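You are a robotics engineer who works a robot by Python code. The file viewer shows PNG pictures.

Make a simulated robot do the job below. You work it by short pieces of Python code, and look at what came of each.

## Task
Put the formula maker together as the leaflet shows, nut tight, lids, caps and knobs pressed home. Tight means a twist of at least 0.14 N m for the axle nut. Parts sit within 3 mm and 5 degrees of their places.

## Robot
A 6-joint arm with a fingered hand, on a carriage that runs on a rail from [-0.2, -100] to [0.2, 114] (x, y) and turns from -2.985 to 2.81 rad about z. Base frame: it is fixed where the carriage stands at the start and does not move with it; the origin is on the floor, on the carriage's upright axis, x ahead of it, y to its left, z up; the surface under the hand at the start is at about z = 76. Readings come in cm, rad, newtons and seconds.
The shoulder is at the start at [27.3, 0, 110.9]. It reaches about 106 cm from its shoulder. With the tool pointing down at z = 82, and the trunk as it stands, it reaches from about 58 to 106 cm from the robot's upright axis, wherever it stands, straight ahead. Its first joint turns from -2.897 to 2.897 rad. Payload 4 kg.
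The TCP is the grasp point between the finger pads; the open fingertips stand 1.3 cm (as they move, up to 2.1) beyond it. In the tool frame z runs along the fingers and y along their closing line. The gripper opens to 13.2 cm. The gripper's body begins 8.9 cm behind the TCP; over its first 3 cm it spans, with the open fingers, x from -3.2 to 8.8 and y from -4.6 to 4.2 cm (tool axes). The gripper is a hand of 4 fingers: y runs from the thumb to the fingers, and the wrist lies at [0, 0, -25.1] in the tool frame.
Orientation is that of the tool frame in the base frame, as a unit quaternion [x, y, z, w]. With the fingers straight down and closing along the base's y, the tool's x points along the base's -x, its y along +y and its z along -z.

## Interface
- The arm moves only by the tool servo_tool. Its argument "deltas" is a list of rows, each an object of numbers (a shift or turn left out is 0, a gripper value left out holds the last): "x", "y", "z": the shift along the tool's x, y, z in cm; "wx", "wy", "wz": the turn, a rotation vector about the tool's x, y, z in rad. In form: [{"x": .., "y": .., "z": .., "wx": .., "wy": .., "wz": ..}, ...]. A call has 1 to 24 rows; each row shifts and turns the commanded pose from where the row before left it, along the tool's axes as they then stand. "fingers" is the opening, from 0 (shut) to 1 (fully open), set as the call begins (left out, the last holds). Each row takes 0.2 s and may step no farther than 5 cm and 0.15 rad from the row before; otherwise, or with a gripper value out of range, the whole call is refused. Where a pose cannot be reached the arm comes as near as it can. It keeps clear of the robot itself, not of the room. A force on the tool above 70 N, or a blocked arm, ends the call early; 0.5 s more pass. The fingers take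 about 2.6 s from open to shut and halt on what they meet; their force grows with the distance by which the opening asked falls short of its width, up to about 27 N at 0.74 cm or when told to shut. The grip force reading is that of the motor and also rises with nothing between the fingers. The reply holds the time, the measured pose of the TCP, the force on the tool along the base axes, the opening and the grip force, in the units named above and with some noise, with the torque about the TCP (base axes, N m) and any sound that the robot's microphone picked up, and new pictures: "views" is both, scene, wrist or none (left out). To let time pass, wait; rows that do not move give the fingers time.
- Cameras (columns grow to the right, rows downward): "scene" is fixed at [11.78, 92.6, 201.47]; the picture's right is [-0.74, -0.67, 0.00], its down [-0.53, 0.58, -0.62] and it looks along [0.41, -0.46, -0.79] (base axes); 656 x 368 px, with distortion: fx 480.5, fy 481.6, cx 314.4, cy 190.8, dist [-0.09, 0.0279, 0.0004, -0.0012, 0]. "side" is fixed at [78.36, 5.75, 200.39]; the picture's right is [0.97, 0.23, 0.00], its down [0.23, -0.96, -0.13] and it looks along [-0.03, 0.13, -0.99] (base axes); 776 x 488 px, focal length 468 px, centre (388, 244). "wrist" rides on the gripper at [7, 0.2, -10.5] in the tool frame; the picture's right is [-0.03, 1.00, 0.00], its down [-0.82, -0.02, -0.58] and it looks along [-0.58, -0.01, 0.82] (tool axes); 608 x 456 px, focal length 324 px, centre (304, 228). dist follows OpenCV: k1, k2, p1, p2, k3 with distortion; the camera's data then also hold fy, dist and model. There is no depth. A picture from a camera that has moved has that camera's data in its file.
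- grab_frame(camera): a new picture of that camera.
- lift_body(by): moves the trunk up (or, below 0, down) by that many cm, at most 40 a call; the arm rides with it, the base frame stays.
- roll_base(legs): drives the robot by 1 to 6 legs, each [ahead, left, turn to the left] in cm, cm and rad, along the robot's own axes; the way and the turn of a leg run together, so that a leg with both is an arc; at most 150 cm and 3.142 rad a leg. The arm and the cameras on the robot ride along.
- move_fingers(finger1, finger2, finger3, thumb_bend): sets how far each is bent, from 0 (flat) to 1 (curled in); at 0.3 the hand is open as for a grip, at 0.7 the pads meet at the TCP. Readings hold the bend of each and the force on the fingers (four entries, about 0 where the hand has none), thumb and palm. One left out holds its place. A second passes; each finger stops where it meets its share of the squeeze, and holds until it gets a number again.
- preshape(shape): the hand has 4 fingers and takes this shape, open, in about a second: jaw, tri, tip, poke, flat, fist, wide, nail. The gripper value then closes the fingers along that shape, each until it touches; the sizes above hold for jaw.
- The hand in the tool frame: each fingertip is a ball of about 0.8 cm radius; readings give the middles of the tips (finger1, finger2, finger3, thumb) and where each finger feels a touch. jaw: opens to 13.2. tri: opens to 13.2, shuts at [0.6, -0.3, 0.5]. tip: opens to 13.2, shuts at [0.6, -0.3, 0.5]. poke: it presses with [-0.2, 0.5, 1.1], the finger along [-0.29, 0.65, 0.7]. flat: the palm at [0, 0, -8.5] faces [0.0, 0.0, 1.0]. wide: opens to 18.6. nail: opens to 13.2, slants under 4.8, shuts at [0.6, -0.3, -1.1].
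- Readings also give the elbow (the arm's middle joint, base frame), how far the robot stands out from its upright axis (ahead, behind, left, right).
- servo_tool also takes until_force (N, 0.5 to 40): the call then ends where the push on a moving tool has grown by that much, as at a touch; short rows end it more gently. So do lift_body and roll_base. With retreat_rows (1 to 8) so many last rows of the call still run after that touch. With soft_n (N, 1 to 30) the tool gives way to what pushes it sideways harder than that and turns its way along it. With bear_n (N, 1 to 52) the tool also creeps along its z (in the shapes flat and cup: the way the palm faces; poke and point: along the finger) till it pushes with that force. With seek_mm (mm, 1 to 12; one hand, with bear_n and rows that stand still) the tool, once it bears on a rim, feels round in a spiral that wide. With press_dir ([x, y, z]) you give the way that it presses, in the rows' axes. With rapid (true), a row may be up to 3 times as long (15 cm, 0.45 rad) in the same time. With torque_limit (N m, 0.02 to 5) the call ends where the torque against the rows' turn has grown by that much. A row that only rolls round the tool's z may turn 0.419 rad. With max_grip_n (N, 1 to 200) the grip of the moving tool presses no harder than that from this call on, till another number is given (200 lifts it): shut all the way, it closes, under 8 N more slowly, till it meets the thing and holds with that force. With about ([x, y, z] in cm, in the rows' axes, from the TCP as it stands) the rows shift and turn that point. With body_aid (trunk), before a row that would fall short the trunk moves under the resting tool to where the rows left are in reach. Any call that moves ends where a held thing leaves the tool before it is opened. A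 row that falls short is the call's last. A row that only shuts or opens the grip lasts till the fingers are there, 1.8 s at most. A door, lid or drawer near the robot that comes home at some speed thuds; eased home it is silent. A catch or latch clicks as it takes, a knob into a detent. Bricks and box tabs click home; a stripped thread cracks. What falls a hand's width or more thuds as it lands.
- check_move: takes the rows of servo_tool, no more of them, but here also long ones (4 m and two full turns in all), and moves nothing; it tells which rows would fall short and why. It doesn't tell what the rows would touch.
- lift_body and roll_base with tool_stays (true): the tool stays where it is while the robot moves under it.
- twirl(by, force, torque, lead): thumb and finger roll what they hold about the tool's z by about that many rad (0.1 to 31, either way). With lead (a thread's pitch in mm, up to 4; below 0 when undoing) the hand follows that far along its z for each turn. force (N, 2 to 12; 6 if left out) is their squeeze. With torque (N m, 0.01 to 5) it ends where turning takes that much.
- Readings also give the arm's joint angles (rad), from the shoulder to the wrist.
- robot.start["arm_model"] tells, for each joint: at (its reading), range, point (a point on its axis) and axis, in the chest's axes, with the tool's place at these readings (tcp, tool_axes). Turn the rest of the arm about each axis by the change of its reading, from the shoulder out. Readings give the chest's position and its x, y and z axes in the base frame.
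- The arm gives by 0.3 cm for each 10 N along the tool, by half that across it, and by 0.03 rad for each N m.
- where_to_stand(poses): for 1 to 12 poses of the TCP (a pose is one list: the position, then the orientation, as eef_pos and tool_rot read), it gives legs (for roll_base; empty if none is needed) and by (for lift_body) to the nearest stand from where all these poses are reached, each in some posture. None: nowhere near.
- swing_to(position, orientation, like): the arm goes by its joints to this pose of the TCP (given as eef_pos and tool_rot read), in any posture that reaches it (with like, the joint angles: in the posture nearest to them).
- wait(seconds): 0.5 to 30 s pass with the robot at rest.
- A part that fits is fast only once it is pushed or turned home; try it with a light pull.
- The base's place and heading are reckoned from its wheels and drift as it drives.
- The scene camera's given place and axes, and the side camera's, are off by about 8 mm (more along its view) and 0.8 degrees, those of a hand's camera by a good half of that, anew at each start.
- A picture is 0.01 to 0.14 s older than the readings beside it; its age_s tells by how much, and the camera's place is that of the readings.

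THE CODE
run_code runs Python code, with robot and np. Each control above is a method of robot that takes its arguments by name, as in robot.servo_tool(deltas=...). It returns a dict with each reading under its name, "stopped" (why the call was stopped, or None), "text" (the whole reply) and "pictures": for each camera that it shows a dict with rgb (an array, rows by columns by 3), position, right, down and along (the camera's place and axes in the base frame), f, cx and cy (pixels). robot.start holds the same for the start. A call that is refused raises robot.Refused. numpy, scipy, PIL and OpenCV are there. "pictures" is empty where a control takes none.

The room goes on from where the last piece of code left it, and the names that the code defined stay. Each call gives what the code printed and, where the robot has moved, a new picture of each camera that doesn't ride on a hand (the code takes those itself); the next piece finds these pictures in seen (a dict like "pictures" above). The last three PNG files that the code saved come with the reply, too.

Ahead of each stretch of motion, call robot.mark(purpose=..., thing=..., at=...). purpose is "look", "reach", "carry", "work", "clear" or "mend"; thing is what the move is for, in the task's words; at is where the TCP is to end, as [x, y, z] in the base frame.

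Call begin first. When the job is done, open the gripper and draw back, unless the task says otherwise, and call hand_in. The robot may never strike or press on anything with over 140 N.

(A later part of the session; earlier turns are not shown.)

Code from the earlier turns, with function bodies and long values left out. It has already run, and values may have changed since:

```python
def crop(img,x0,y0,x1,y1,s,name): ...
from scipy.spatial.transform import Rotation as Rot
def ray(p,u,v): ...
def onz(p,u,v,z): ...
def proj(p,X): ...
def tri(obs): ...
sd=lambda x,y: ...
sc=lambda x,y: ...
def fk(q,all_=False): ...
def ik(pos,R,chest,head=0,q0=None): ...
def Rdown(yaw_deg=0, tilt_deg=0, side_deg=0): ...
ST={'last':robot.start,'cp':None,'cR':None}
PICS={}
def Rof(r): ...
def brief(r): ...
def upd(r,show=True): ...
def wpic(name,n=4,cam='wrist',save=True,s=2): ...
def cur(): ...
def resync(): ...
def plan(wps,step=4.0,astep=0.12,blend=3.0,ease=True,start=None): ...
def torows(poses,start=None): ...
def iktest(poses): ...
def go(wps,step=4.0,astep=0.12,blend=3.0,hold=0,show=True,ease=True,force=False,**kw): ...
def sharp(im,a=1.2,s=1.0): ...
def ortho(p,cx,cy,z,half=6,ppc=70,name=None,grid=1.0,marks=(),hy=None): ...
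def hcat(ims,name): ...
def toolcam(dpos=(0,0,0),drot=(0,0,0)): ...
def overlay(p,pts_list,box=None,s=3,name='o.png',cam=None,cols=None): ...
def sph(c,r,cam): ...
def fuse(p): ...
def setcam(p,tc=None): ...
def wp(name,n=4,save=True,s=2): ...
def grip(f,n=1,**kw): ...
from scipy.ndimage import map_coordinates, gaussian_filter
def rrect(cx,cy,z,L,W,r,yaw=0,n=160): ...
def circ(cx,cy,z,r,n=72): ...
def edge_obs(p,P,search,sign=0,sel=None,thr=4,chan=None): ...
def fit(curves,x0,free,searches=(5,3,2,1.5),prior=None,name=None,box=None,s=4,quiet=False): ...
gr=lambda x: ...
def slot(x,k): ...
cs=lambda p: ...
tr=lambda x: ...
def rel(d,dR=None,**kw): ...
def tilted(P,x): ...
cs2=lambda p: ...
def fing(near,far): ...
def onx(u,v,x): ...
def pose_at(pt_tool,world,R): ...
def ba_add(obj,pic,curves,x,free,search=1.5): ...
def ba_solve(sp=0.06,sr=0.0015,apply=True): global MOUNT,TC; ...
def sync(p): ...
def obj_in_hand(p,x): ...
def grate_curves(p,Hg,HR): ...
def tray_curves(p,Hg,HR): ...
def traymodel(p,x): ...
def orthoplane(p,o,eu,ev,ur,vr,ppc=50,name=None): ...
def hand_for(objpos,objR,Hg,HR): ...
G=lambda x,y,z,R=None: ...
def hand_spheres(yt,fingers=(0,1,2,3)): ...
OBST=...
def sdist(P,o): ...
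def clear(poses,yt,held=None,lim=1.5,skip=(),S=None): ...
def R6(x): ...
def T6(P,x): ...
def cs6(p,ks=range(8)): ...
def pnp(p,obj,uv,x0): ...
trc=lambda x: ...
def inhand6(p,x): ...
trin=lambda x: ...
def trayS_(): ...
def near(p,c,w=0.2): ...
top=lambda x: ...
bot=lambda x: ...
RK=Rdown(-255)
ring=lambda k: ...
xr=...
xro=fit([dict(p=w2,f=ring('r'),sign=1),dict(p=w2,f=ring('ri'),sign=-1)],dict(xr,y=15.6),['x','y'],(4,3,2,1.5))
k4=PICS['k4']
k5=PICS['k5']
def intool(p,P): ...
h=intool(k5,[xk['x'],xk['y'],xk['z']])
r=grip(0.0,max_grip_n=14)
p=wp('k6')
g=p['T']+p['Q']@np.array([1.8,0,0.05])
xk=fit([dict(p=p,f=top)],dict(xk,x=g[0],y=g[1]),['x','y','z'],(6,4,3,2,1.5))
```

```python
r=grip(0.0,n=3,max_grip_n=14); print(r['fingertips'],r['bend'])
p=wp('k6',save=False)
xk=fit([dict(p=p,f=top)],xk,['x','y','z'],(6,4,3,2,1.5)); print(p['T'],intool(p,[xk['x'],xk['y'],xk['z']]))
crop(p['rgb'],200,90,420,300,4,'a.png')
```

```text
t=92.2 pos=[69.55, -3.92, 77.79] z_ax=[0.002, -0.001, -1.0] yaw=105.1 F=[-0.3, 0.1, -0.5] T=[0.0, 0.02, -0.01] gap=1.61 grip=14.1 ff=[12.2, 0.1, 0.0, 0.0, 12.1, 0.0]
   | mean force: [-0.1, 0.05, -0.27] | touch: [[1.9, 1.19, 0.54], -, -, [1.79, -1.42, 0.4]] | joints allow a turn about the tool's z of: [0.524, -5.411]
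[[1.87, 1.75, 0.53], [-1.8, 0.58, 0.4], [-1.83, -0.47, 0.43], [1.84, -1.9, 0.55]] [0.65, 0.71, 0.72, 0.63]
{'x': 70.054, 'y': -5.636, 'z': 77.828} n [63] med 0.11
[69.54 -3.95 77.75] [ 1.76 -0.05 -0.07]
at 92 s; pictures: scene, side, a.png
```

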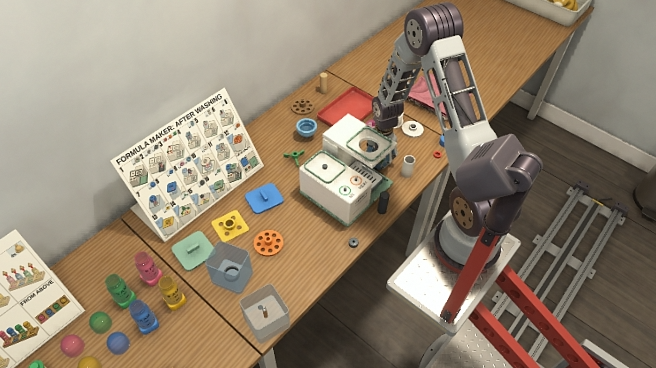

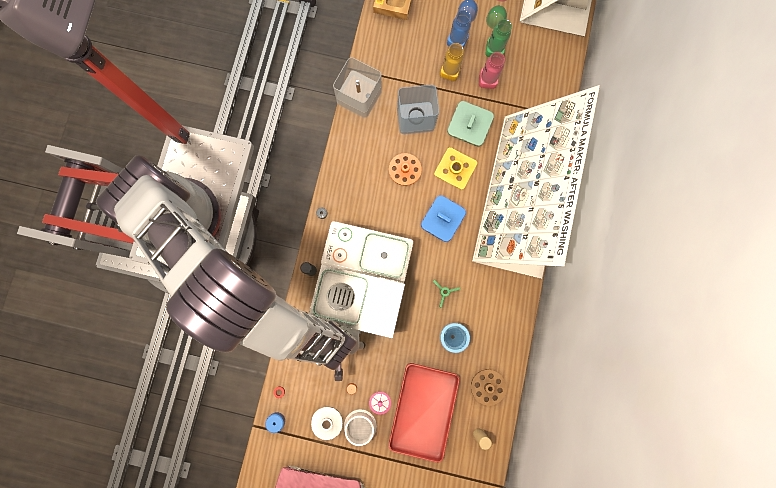

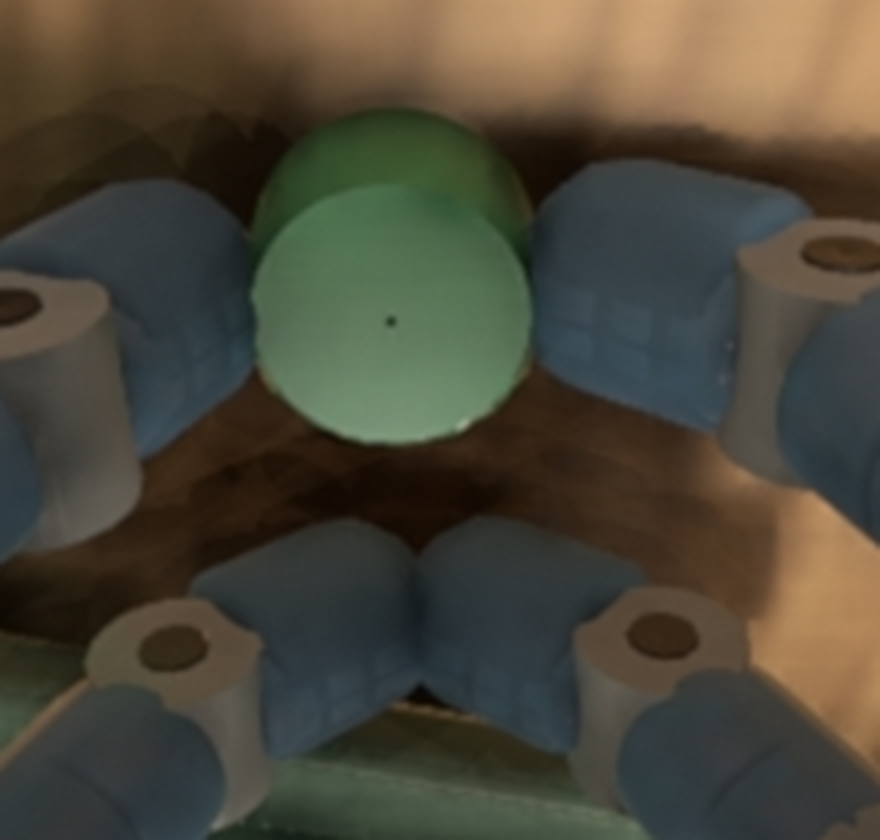

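```python
k6=PICS['k6']; sync(k6)
HK=intool(k6,[xk['x'],xk['y'],xk['z']])
OBST.pop('gknob',None); OBST['tankseat']=('b',(70,80.6),(13.3,22.6),(89.1,90.1))
RK2=Rdown(-243)
path=[(k6['T']+[0,-3.2,3.0],None),(k6['T']+[-1,-3.5,21],Rdown(-250)),pose_at(HK,(64.93,19.5,100),RK2),pose_at(HK,(64.93,20.82,95.2),RK2)]
held=np.array([[HK[0],HK[1],0.7,1.3]])
b=clear(plan(path,blend=[1.5,4,4]),[1.8,0.5,0.5,1.8],held=held,lim=2)
robot.mark(purpose='carry',thing='green knob',at=pose_at(HK,(64.93,20.82,90.7),RK2)[0].tolist())
r=go(path,blend=[1.5,4,4],step=[2,4,4,3])
p=wp('k7')
```

```text
clearance 15 rows {'table': (0.14, 0, [1.8, -0.1, 0.7]), 'base': (1.27, 0, [-1.8, -2.0, -0.5]), 'head': (0.55, 0, [0.0, 0.0, -17.0]), 'seat': (1.26, 8, [1.8, -0.1, 0.7]), 'column': (1.29, 0, [-1.8, -4.5, -4.3])}
t=95.8 pos=[64.06, 22.4, 95.15] z_ax=[-0.011, -0.003, -1.0] yaw=117.2 F=[0.0, 0.0, -0.6] T=[-0.01, -0.02, 0.01] gap=1.53 grip=13.9 ff=[12.4, 0.0, 0.0, 0.0, 12.4, 0.1]
   | touch: [[1.9, 1.24, 0.55], -, -, [1.83, -1.42, 0.54]] | joints allow a turn about the tool's z of: [0.175, -5.76]
at 96 s; pictures: scene, side, k7.png
```

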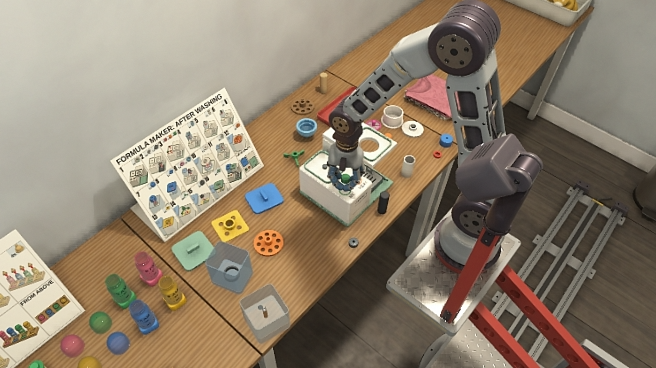

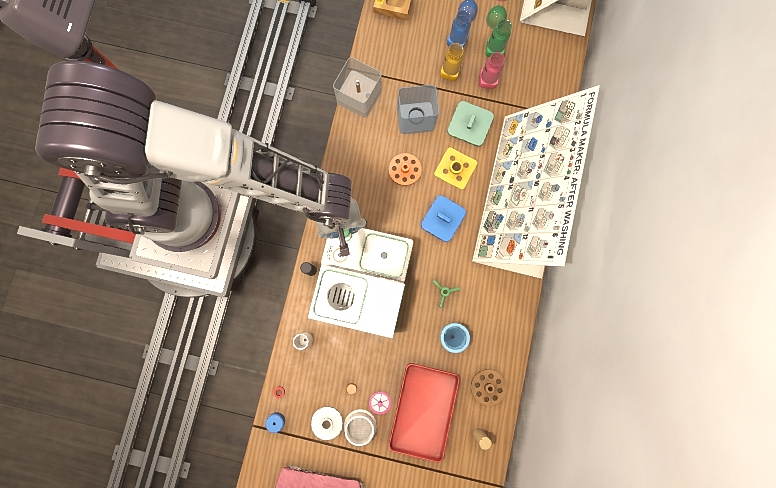

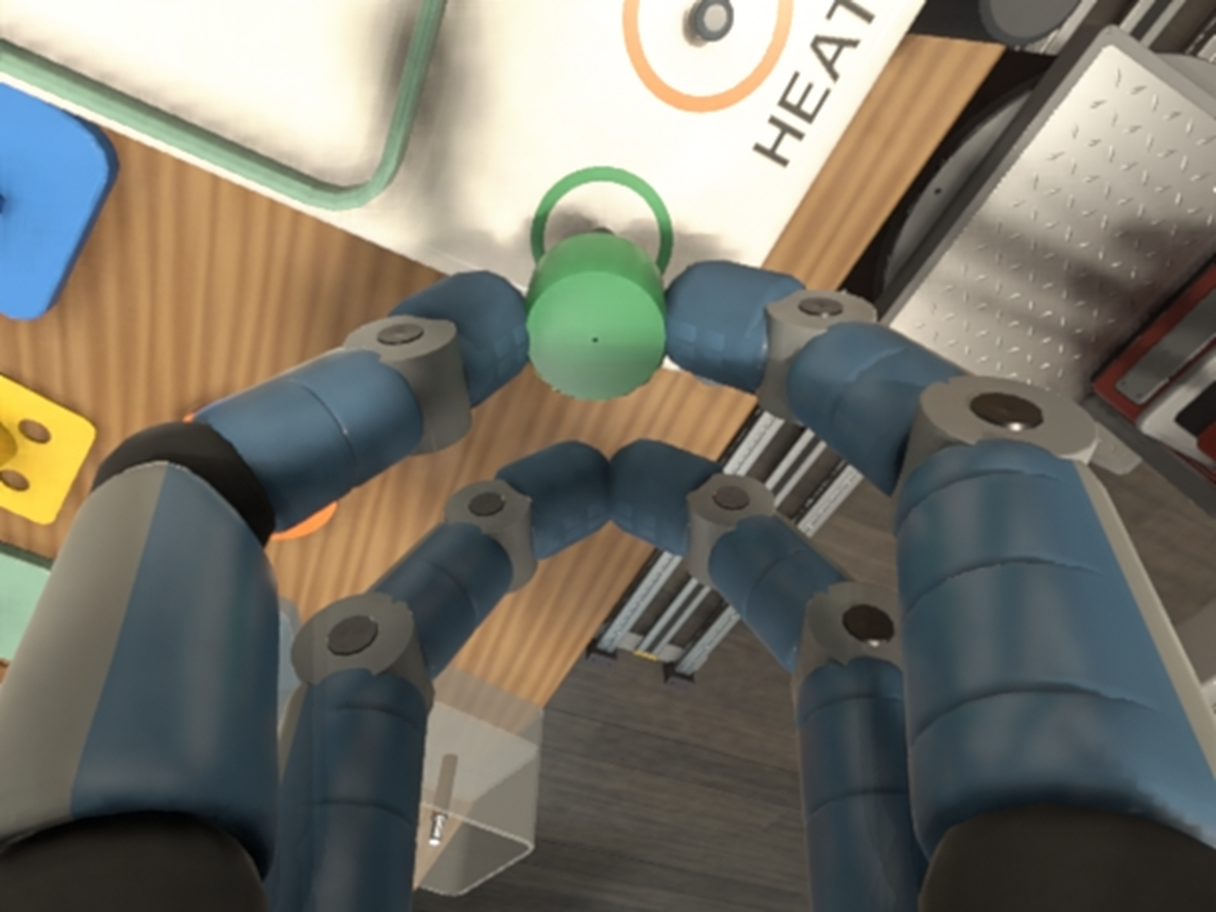

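```python
k7=PICS['k7']
def ringfit(p,x0,free=('x','y'),sel=None,name=None,se=(5,3,2,1.5),ch=None):
    c=[dict(p=p,f=ring('r'),sign=1),dict(p=p,f=ring('ri'),sign=-1)]
    for k in c:
        if sel: k['sel']=sel
        if ch: k['chan']=ch
    return fit(c,x0,list(free),se,name=name)
xrg=ringfit(k7,xr,('x','y'),sel=near(k7,1,-0.2),ch=[1,0,0])
xro=ringfit(k7,xro,('x','y'),ch=[0,0,1])
def incam(p,f): return lambda x:f(x)@p['Q'].T+p['T']
def tcirc(k,rk): 
    def f(x):
        ax=Rot.from_rotvec([x['ax'],x['ay'],0]).as_matrix()
        return (circ(0,0,x[k] if k else 0,x[rk]))@ax.T+[x['x'],x['y'],x['z']]
    return f
def knobfit(p,x0,free=('x','y','z','ay'),name='a.png'):
    return fit([dict(p=p,f=incam(p,tcirc(None,'r')),sel=lambda P,x:np.abs((P-p['T'])@p['Q'][:,1]-x['y'])<1.05),dict(p=p,f=incam(p,tcirc('h','rb')),sel=near(p,1,0.4),sign=1)],x0,list(free),(3,2,1.5),name=name)
hk=knobfit(k7,dict(x=HK[0],y=HK[1],z=HK[2],r=1.2,rb=1.3,h=1.5,ax=0,ay=0))
hk6=knobfit(k6,dict(hk,ay=0),('x','y','z','h'),name='b.png')
```

```text
{'x': 64.782, 'y': 20.946} n [41, 41] med 0.11
{'x': 64.79, 'y': 15.716} n [39, 39] med 0.11
{'x': 1.861, 'y': -0.045, 'z': -0.271, 'ay': 0.045} n [50, 10] med 0.16
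{'x': 1.801, 'y': -0.048, 'z': -0.171, 'h': 1.747} n [44, 12] med 0.11
at 96 s; pictures: a.png, b.png
```

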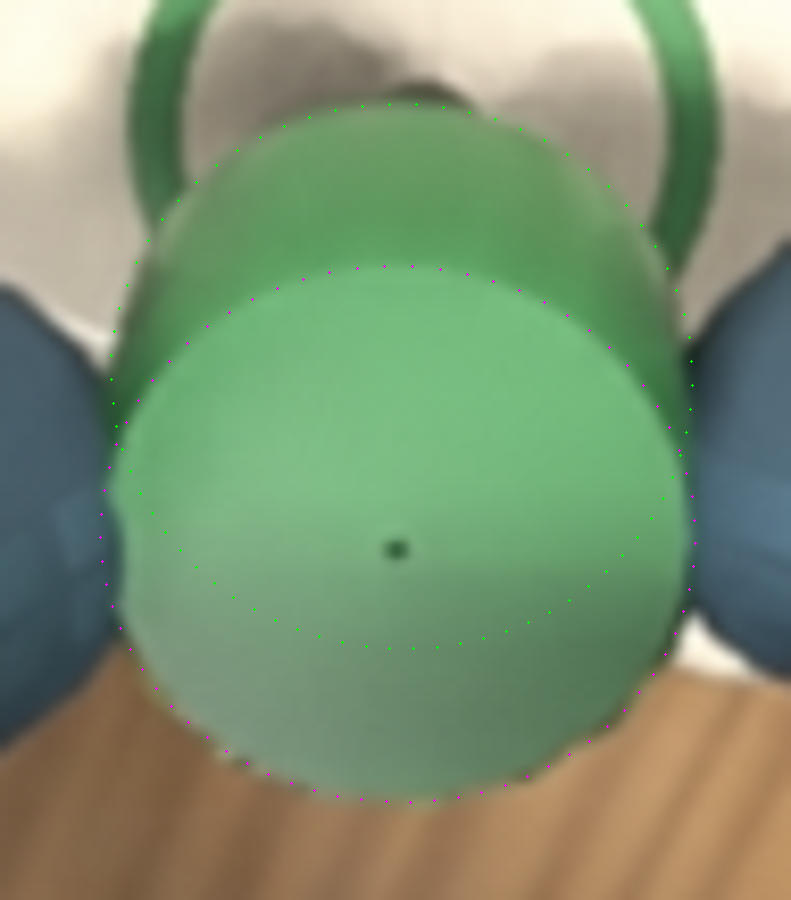

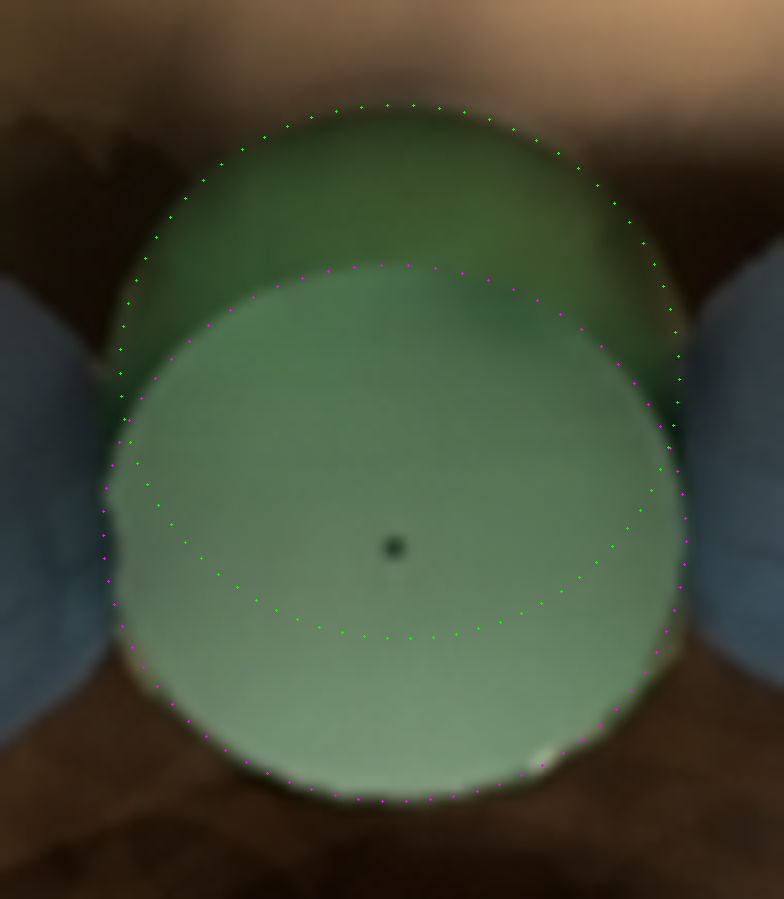

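```python
HK=np.array([1.80,-0.05,-0.15]); HB=HK+[0,0,1.6]
def hand_pt(p,h): return p['T']+p['Q']@np.array(h)
print('bottom now',hand_pt(k7,HB), 'cmd-meas',ST['cp']-k7['T'])
tgt=np.array([xrg['x'],xrg['y'],90.55])
r=rel(tgt-hand_pt(k7,HB),step=1.2)
p=wp('k8')
x2=ringfit(p,xrg,('x','y'),sel=near(p,1,0.1),ch=[1,0,0],name='a.png'); x3=ringfit(p,xro,('x','y'),ch=[0,0,1])
print('bottom now',hand_pt(p,HB))
```

```text
bottom now [65.01 20.75 93.72] cmd-meas [-0.07  0.03 -0.05]
t=96.9 pos=[63.82, 22.66, 92.01] z_ax=[-0.01, -0.001, -1.0] yaw=117.2 F=[0.4, 0.3, 0.2] T=[-0.02, 0.01, -0.01] gap=1.53 grip=13.8 ff=[12.4, 0.0, 0.0, 0.1, 12.4, 0.0]
   | touch: [[1.84, 1.19, 0.51], -, -, [1.81, -1.39, 0.54]] | joints allow a turn about the tool's z of: [0.175, -5.76]
{'x': 64.752, 'y': 20.997} n [33, 33] med 0.09
{'x': 64.758, 'y': 15.768} n [34, 33] med 0.14
bottom now [64.77 21.1  90.57]
at 97 s; pictures: scene, side, k8.png, a.png
```

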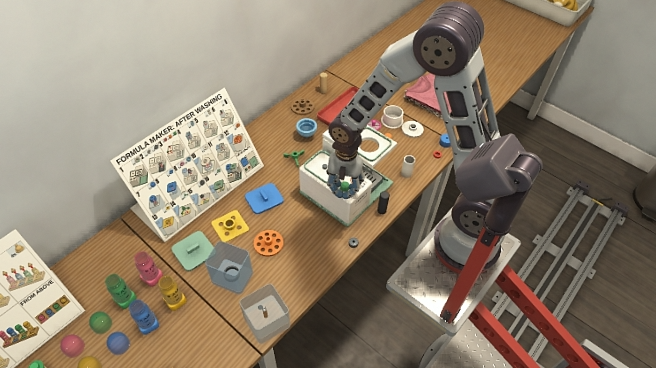

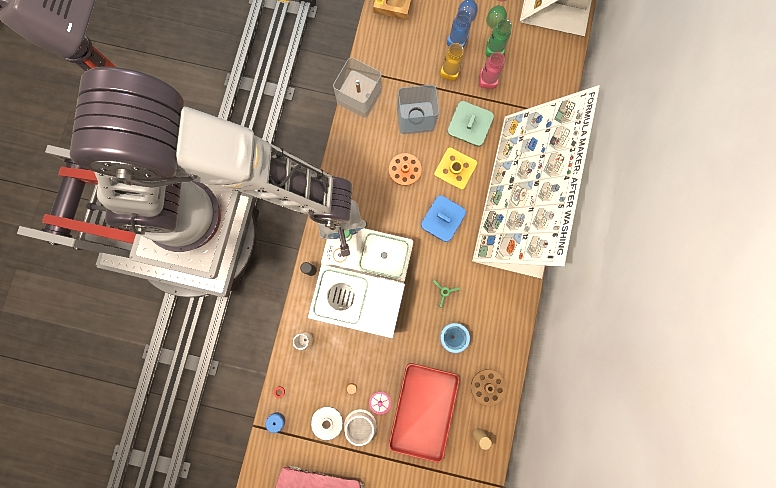

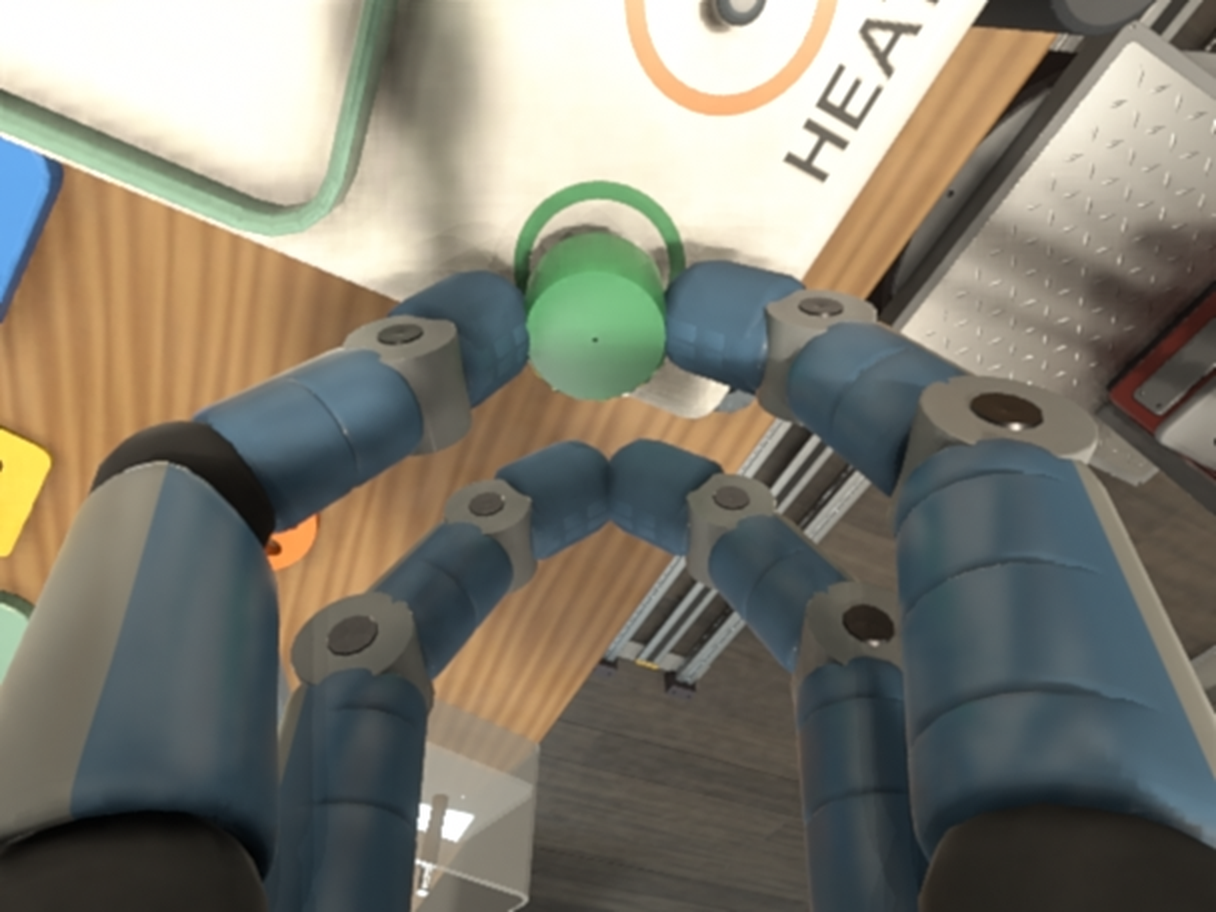

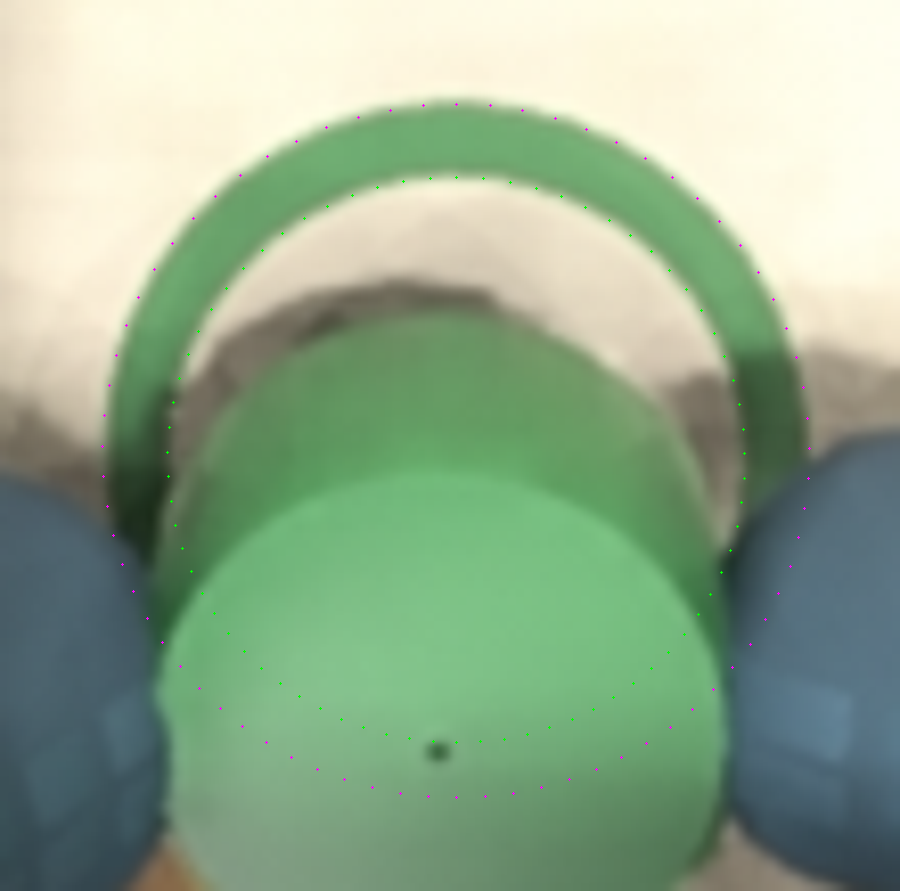

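```python
robot.mark(purpose='work',thing='green knob',at=[63.8,22.6,90.5])
p0,R0=cur()
r=go([(p0+[-0.02,-0.08,-0.3],None),(p0+[-0.02,-0.08,-1.7],None)],step=[0.3,0.15],blend=0,ease=False,until_force=6)
p=wp('k9',save=False); print('bottom now',hand_pt(p,HB))
hk9=knobfit(p,dict(hk6,ay=0),('x','y','ay'),name='a.png')
x2=ringfit(p,xrg,('x','y'),sel=near(p,1,0.1),ch=[1,0,0])
crop(p['rgb'],200,50,420,260,4,'a.png')
```

```text
t=99.8 pos=[64.01, 22.57, 90.76] z_ax=[-0.007, -0.003, -1.0] yaw=117.2 F=[0.3, -0.9, 3.7] T=[-0.06, -0.07, -0.01] gap=1.52 grip=13.9 ff=[12.9, 0.0, 0.0, 0.0, 13.0, 0.0] STOP:stopped in row 11: the force on the tool changed by as much as was asked; the commanded pose now lies on the row's line, as far along as the tool got
   | touch: [[1.84, 1.24, 0.52], -, -, [1.8, -1.38, 0.55]] | joints allow a turn about the tool's z of: [0.175, -5.76] | heard: snap | stopped in row 11: the force on the tool changed by as much as was asked; the commanded pose now lies on the row's line, as far along as the tool got
bottom now [64.79 20.91 89.21]
{'x': 1.818, 'y': -0.061, 'ay': -0.005} n [50, 25] med 0.12
{'x': 64.795, 'y': 20.951} n [28, 31] med 0.11
at 100 s; pictures: scene, side, a.png
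```

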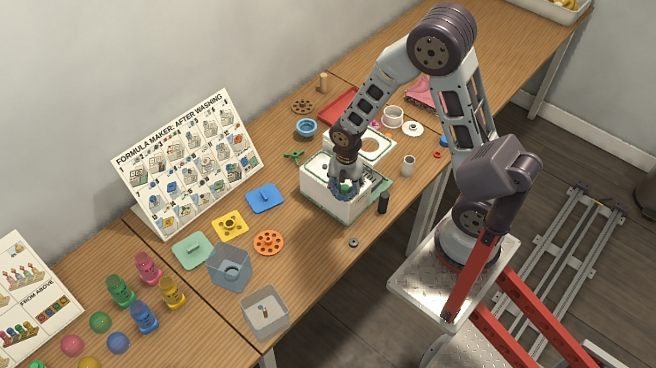

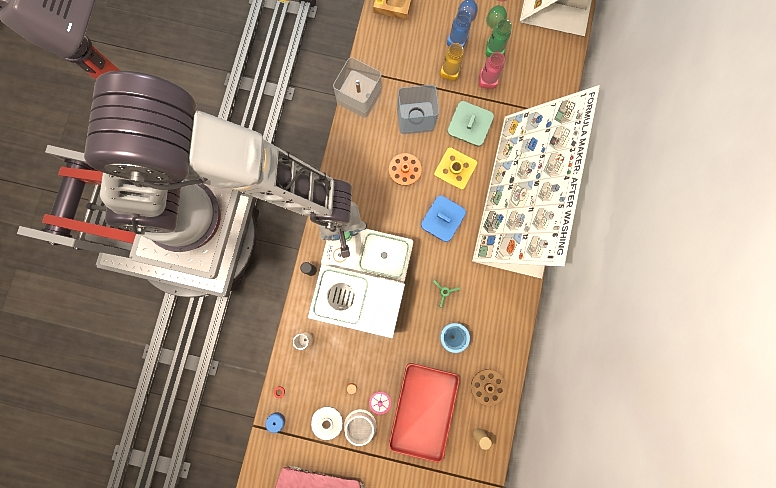

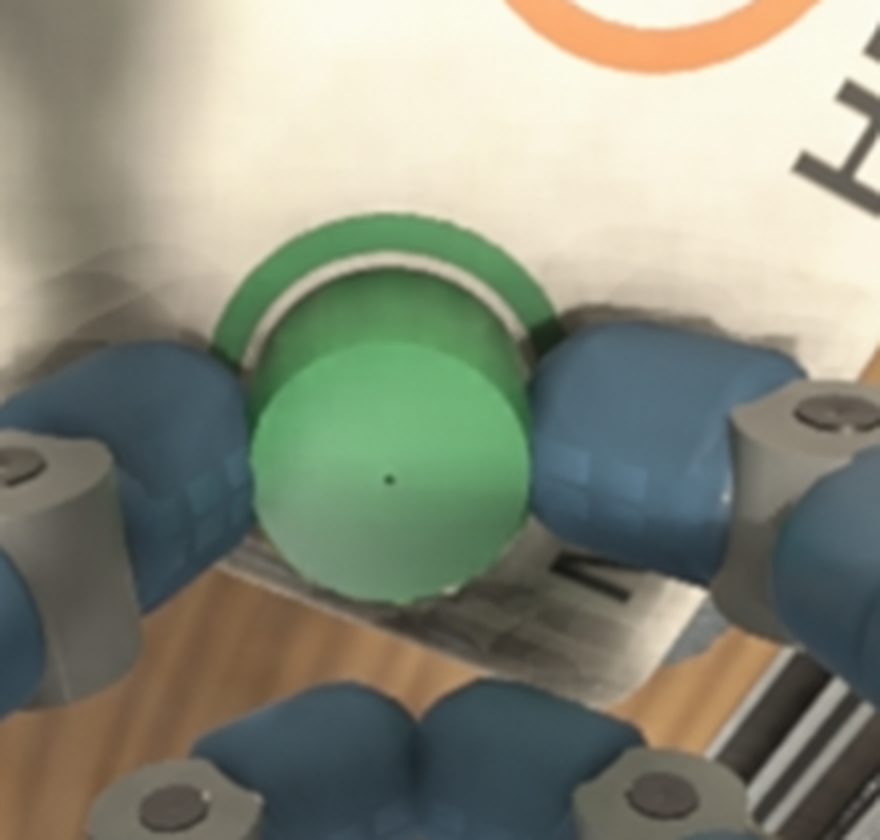

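```python
def pull(dz=0.35,f=6,n=5):
    r=robot.servo_tool(deltas=[dict(z=-dz/n)]*n,until_force=f); upd(r); resync(); return r
r=pull(0.35,6)
p=wp('k10',save=False); print('bottom now',hand_pt(p,HB))
```

```text
t=101.1 pos=[63.91, 22.5, 90.78] z_ax=[-0.011, 0.002, -1.0] yaw=117.2 F=[1.6, -1.2, -4.7] T=[0.1, 0.04, 0.01] gap=1.52 grip=14.2 ff=[11.3, 0.0, 0.0, 0.0, 12.0, 0.0]
   | touch: [[1.87, 1.19, 0.51], -, -, [1.82, -1.44, 0.45]] | joints allow a turn about the tool's z of: [0.175, -5.76]
bottom now [64.7  20.87 89.35]
at 101 s; pictures: scene, side
```

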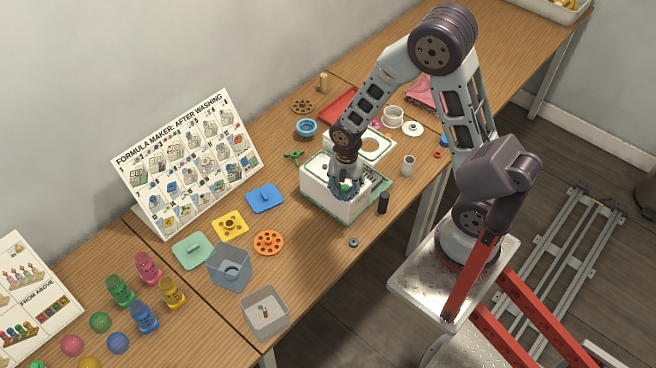

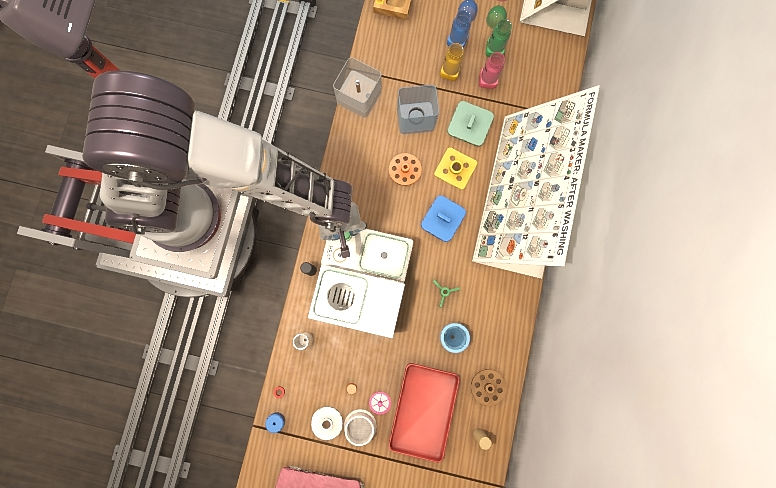

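```python
sync(PICS['k10'])
robot.mark(purpose='clear',thing='green knob',at=[63.9,22.5,94])
r=grip(0.28)
p=wp('k11',save=False); sync(p)
RK=Rdown(-250)
path=[(p['T']+[0,0,5],None),((66,17,100),None),((72.5,-9,100),RK),pose_at(HK,(74.74,-16.07,88),RK),pose_at(HK,(74.74,-16.07,80.6),RK)]
b=clear(plan(path,blend=[2,5,5,3]),2.65,lim=2)
robot.mark(purpose='reach',thing='orange knob',at=pose_at(HK,(74.74,-16.07,77.9),RK)[0].tolist())
r=go(path,blend=[2,5,5,3],step=[3,4,4.5,4,3])
p=wp('o1')
xo=fit([dict(p=p,f=top)],dict(x=74.74,y=-16.07,z=77.85,r=1.2),['x','y'],(6,4,3,2,1.5)); xo=fit([dict(p=p,f=top)],xo,['x','y','z'],(2,1.5),name='a.png')
```

```text
t=103.6 pos=[64.0, 22.51, 90.79] z_ax=[-0.01, -0.001, -1.0] yaw=117.2 F=[-0.7, 0.0, 0.5] T=[-0.01, 0.01, -0.01] gap=3.77 grip=0.0 ff=[0.1, 0.0, 0.0, 0.1, 0.0, 0.0]
   | mean force: [-0.03, -0.4, -0.17] | joints allow a turn about the tool's z of: [0.175, -5.76]
clearance 16 rows {'body': (1.21, 0, [1.8, -2.6, 0.5]), 'oknob': (1.31, 15, [1.8, -2.6, 0.5])}
t=107.3 pos=[74.01, -14.3, 80.63] z_ax=[0.008, -0.003, -1.0] yaw=110.0 F=[-0.3, 0.6, -0.8] T=[0.01, -0.02, 0.03] gap=3.71 grip=0.0 ff=[0.0, 0.0, 0.1, 0.0, 0.0, 0.0]
   | joints allow a turn about the tool's z of: [0.698, -5.236]
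{'x': 74.609, 'y': -16.185} n [59] med 0.24
{'x': 74.614, 'y': -16.217, 'z': 77.956} n [63] med 0.27
at 107 s; pictures: scene, side, o1.png, a.png
```

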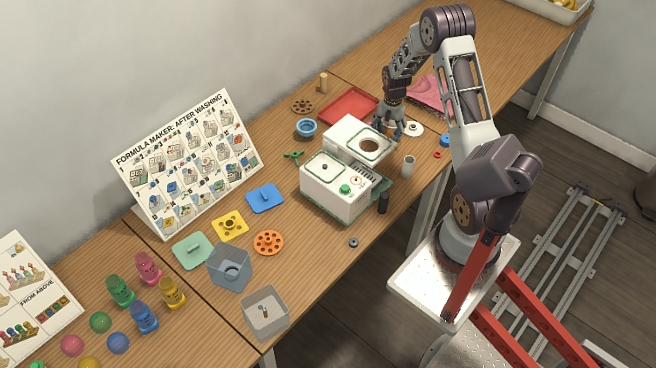

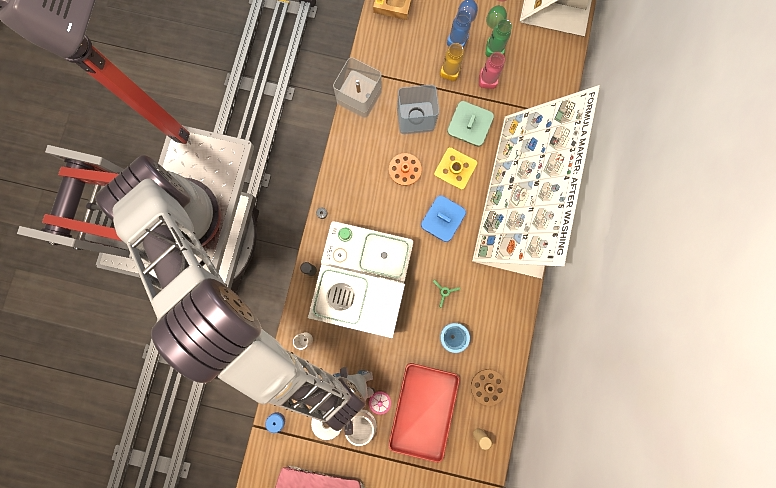

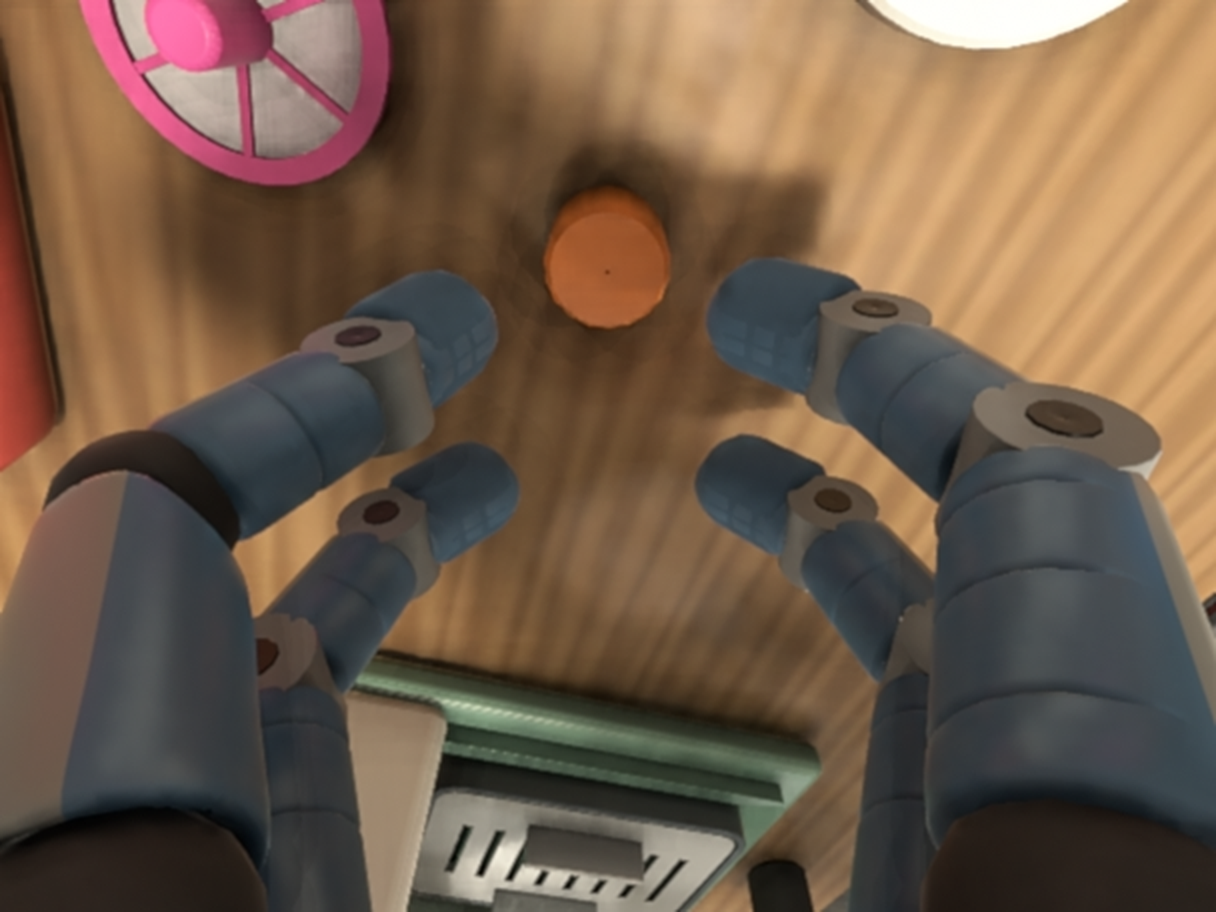

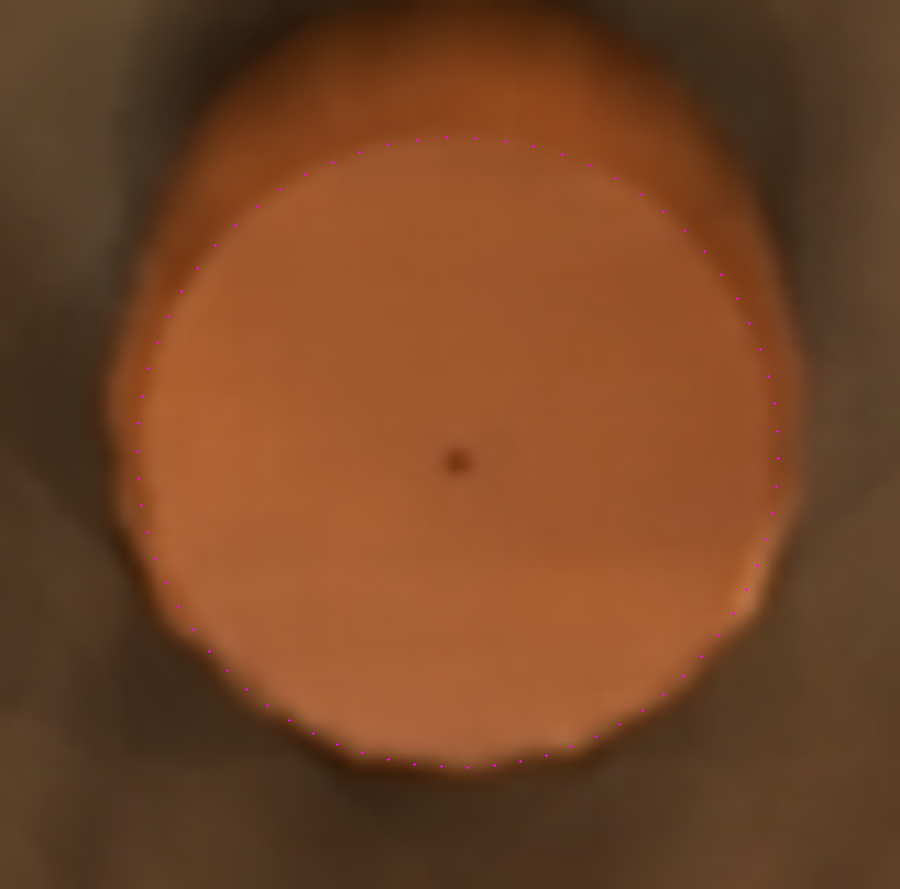

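```python
o1=PICS['o1']; c=onz(o1,607/2,272/2,77.85); print(c)
r=rel(np.array([c[0],c[1],77.75])-hand_pt(o1,(1.82,0,0)),step=1.0)
r=grip(0.0,n=8,max_grip_n=14); print(r['fingertips'])
p=wp('o2',save=False)
def dot(p,u0,v0,w=5):
    g=p['rgb'].astype(float).sum(2); g=gaussian_filter(g,0.7)-gaussian_filter(g,3)
    s=g[v0-w:v0+w+1,u0-w:u0+w+1]; j,i=np.unravel_index(s.argmin(),s.shape); j+=v0-w;i+=u0-w
    q=np.maximum(-g[j-1:j+2,i-1:i+2],0); return i+.5+(q.sum(0)@[-1,0,1])/q.sum(),j+.5+(q.sum(1)@[-1,0,1])/q.sum()
print(dot(k6,297,169),dot(p,298,169,8),p['T'])
u,v=dot(p,298,169,8); HK=intool(p,onz(p,u,v,77.85+0.07)); print(HK)
crop(p['rgb'],200,90,420,300,4,'a.png')
```

```text
[ 74.62 -16.21  77.85]
t=108.4 pos=[74.03, -14.55, 77.72] z_ax=[0.008, -0.003, -1.0] yaw=110.0 F=[0.4, -0.1, 0.4] T=[0.07, 0.02, -0.04] gap=3.71 grip=0.0 ff=[0.0, 0.0, 0.0, 0.0, 0.1, 0.0]
   | joints allow a turn about the tool's z of: [0.698, -5.236]
t=111.0 pos=[74.01, -14.53, 77.69] z_ax=[0.008, -0.003, -1.0] yaw=110.0 F=[0.7, -0.1, 0.5] T=[0.02, 0.03, 0.02] gap=1.5 grip=14.1 ff=[9.7, 0.0, 0.0, 0.0, 9.9, 0.0]
   | mean force: [0.01, -0.02, -0.05] | touch: [[1.73, 1.27, 0.36], -, -, [1.85, -1.28, 0.33]] | joints allow a turn about the tool's z of: [0.698, -5.236]
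[[1.75, 1.95, 0.42], [-1.85, 0.65, 0.57], [-1.79, -0.47, 0.55], [1.8, -1.79, 0.45]]
(np.float64(297.6408422603062), np.float64(170.4717665059414)) (np.float64(300.4926857410131), np.float64(169.64277087871676)) [ 74.04 -14.49  77.73]
[ 1.84  0.04 -0.18]
at 111 s; pictures: scene, side, a.png
```

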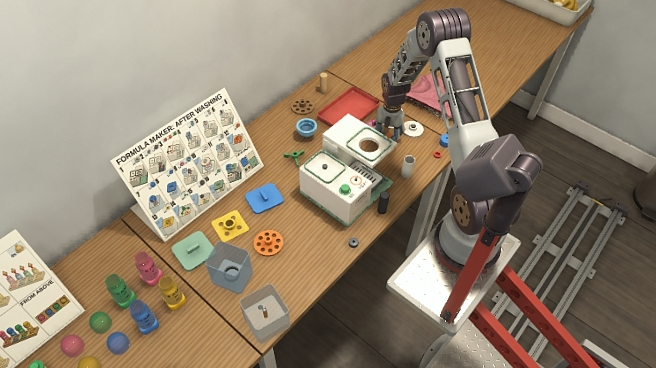

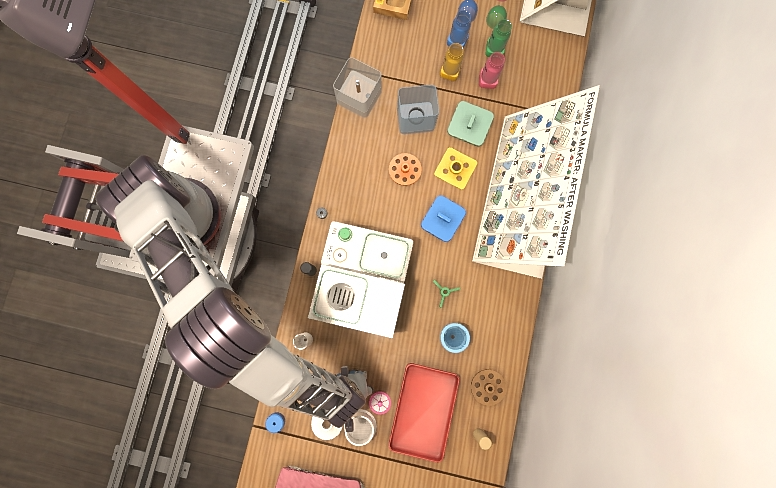

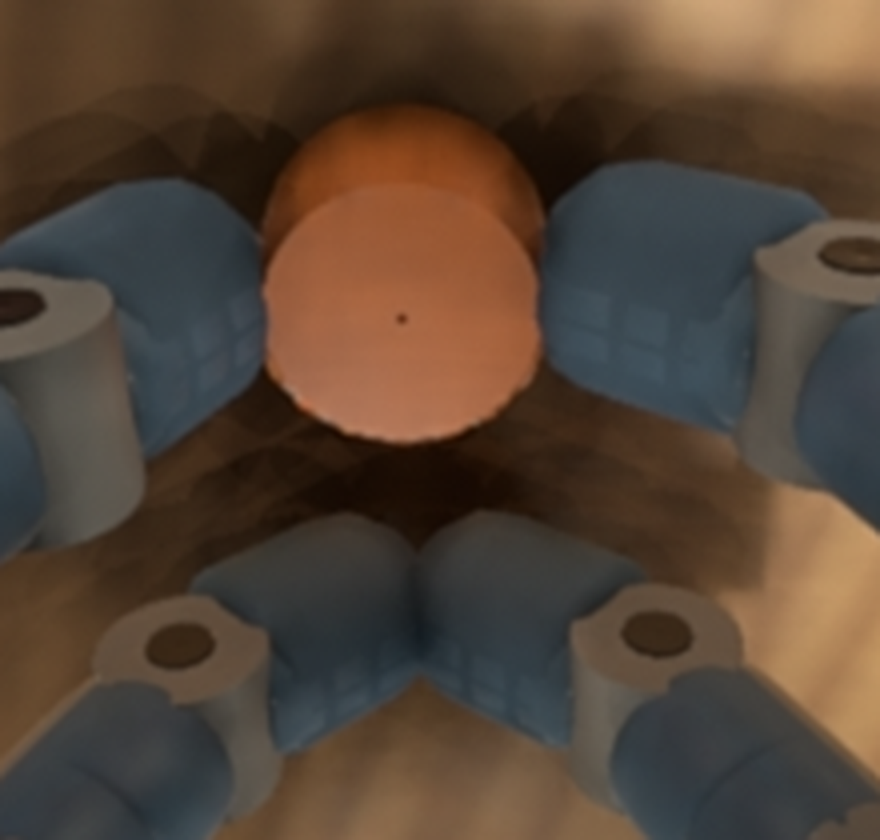

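```python
r=upd(robot.move_fingers(finger1=0.7,finger2=0.41,finger3=0.41,thumb_bend=0.7)); print(r['fingertips'],r['bend'])
p=wp('o3',save=False); u,v=dot(p,300,169,8); print(u,v)
crop(p['rgb'],100,60,520,320,3,'a.png')
```

```text
t=112.2 pos=[74.15, -14.41, 77.94] z_ax=[0.008, -0.006, -1.0] yaw=110.1 F=[1.2, 1.1, 4.3] T=[-0.07, -0.03, 0.01] gap=2.3 grip=4.2 ff=[3.4, 0.0, 0.0, 0.0, 4.3, 0.0]
   | mean force: [0.51, 0.2, 2.81] | touch: [[1.8, 1.47, 0.78], -, -, [1.93, -1.04, 0.93]]
[[1.86, 2.15, 0.82], [-1.69, 2.36, 0.94], [-1.79, -2.27, 0.88], [1.79, -1.75, 0.84]] [0.61, 0.59, 0.6, 0.69]
305.5551184961721 166.38906751239517
at 112 s; pictures: scene, side, a.png
```

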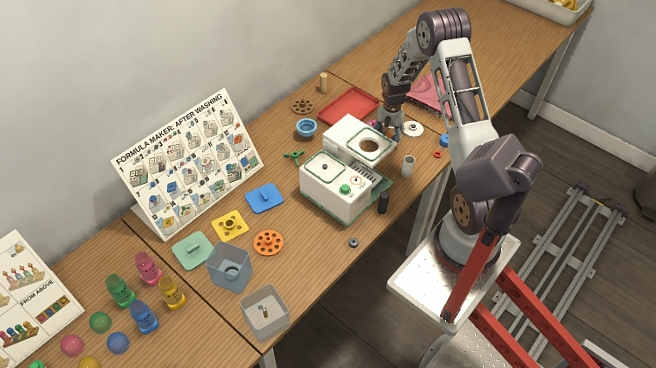

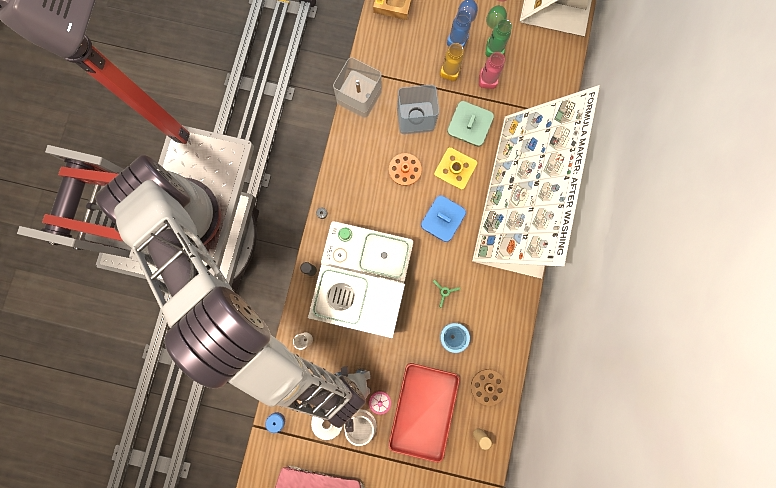

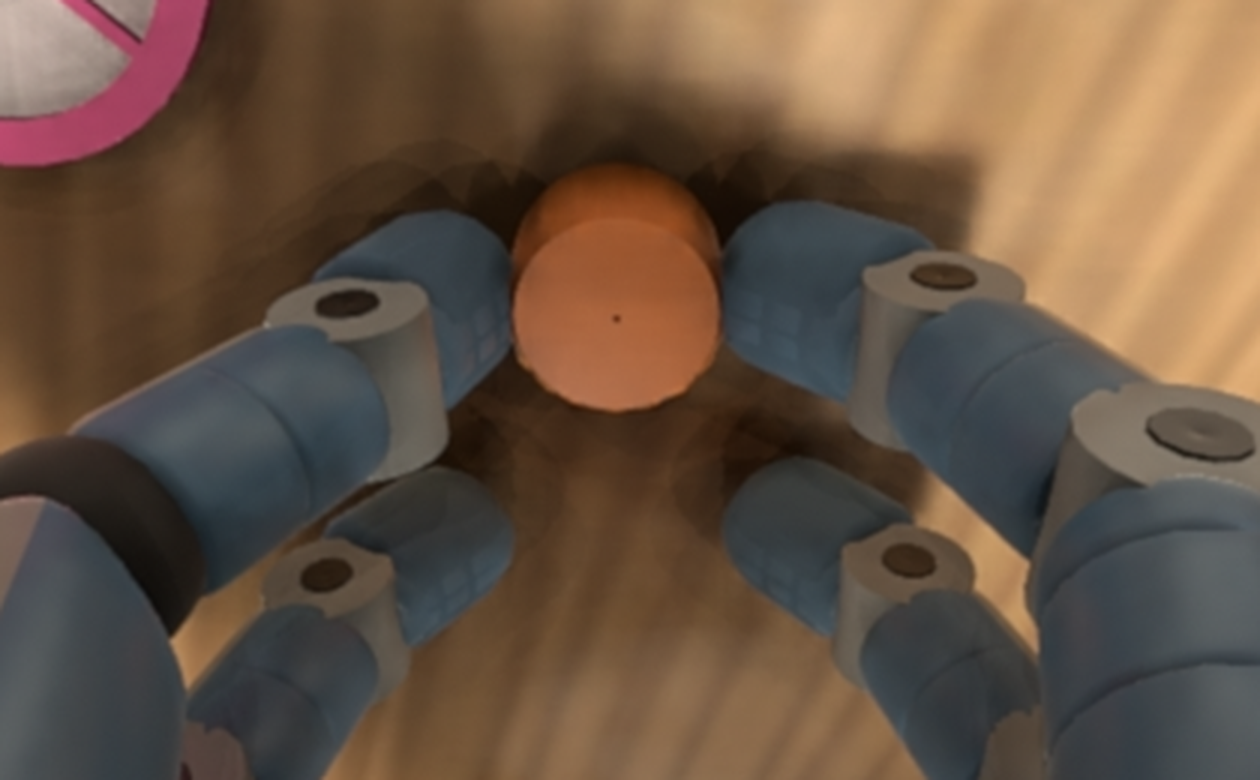

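```python
robot.mark(purpose='carry',thing='orange knob',at=[64,17.3,90.9])
r=rel([0,0,1.5],step=0.5,ease=False); print(r['fingertips'],r['bend'],r.get('touch'))
p=wp('o4',save=False); u,v=dot(p,305,167,8); print(u,v)
crop(p['rgb'],100,60,520,320,3,'a.png')
```

```text
t=113.3 pos=[74.01, -14.63, 79.38] z_ax=[0.007, -0.0, -1.0] yaw=110.0 F=[-0.1, -0.2, 0.4] T=[0.01, 0.01, -0.02] gap=2.36 grip=3.3 ff=[3.2, 0.1, 0.0, 0.1, 3.3, 0.0]
   | touch: [[1.78, 1.5, 0.73], -, -, [1.87, -1.13, 0.99]] | joints allow a turn about the tool's z of: [0.698, -5.236]
[[1.79, 2.19, 0.78], [-1.69, 2.36, 0.94], [-1.79, -2.27, 0.88], [1.79, -1.75, 0.84]] [0.61, 0.59, 0.6, 0.69] [[1.78, 1.5, 0.73], None, None, [1.87, -1.13, 0.99]]
306.7305251821936 164.44518611068682
at 113 s; pictures: scene, side, a.png
```

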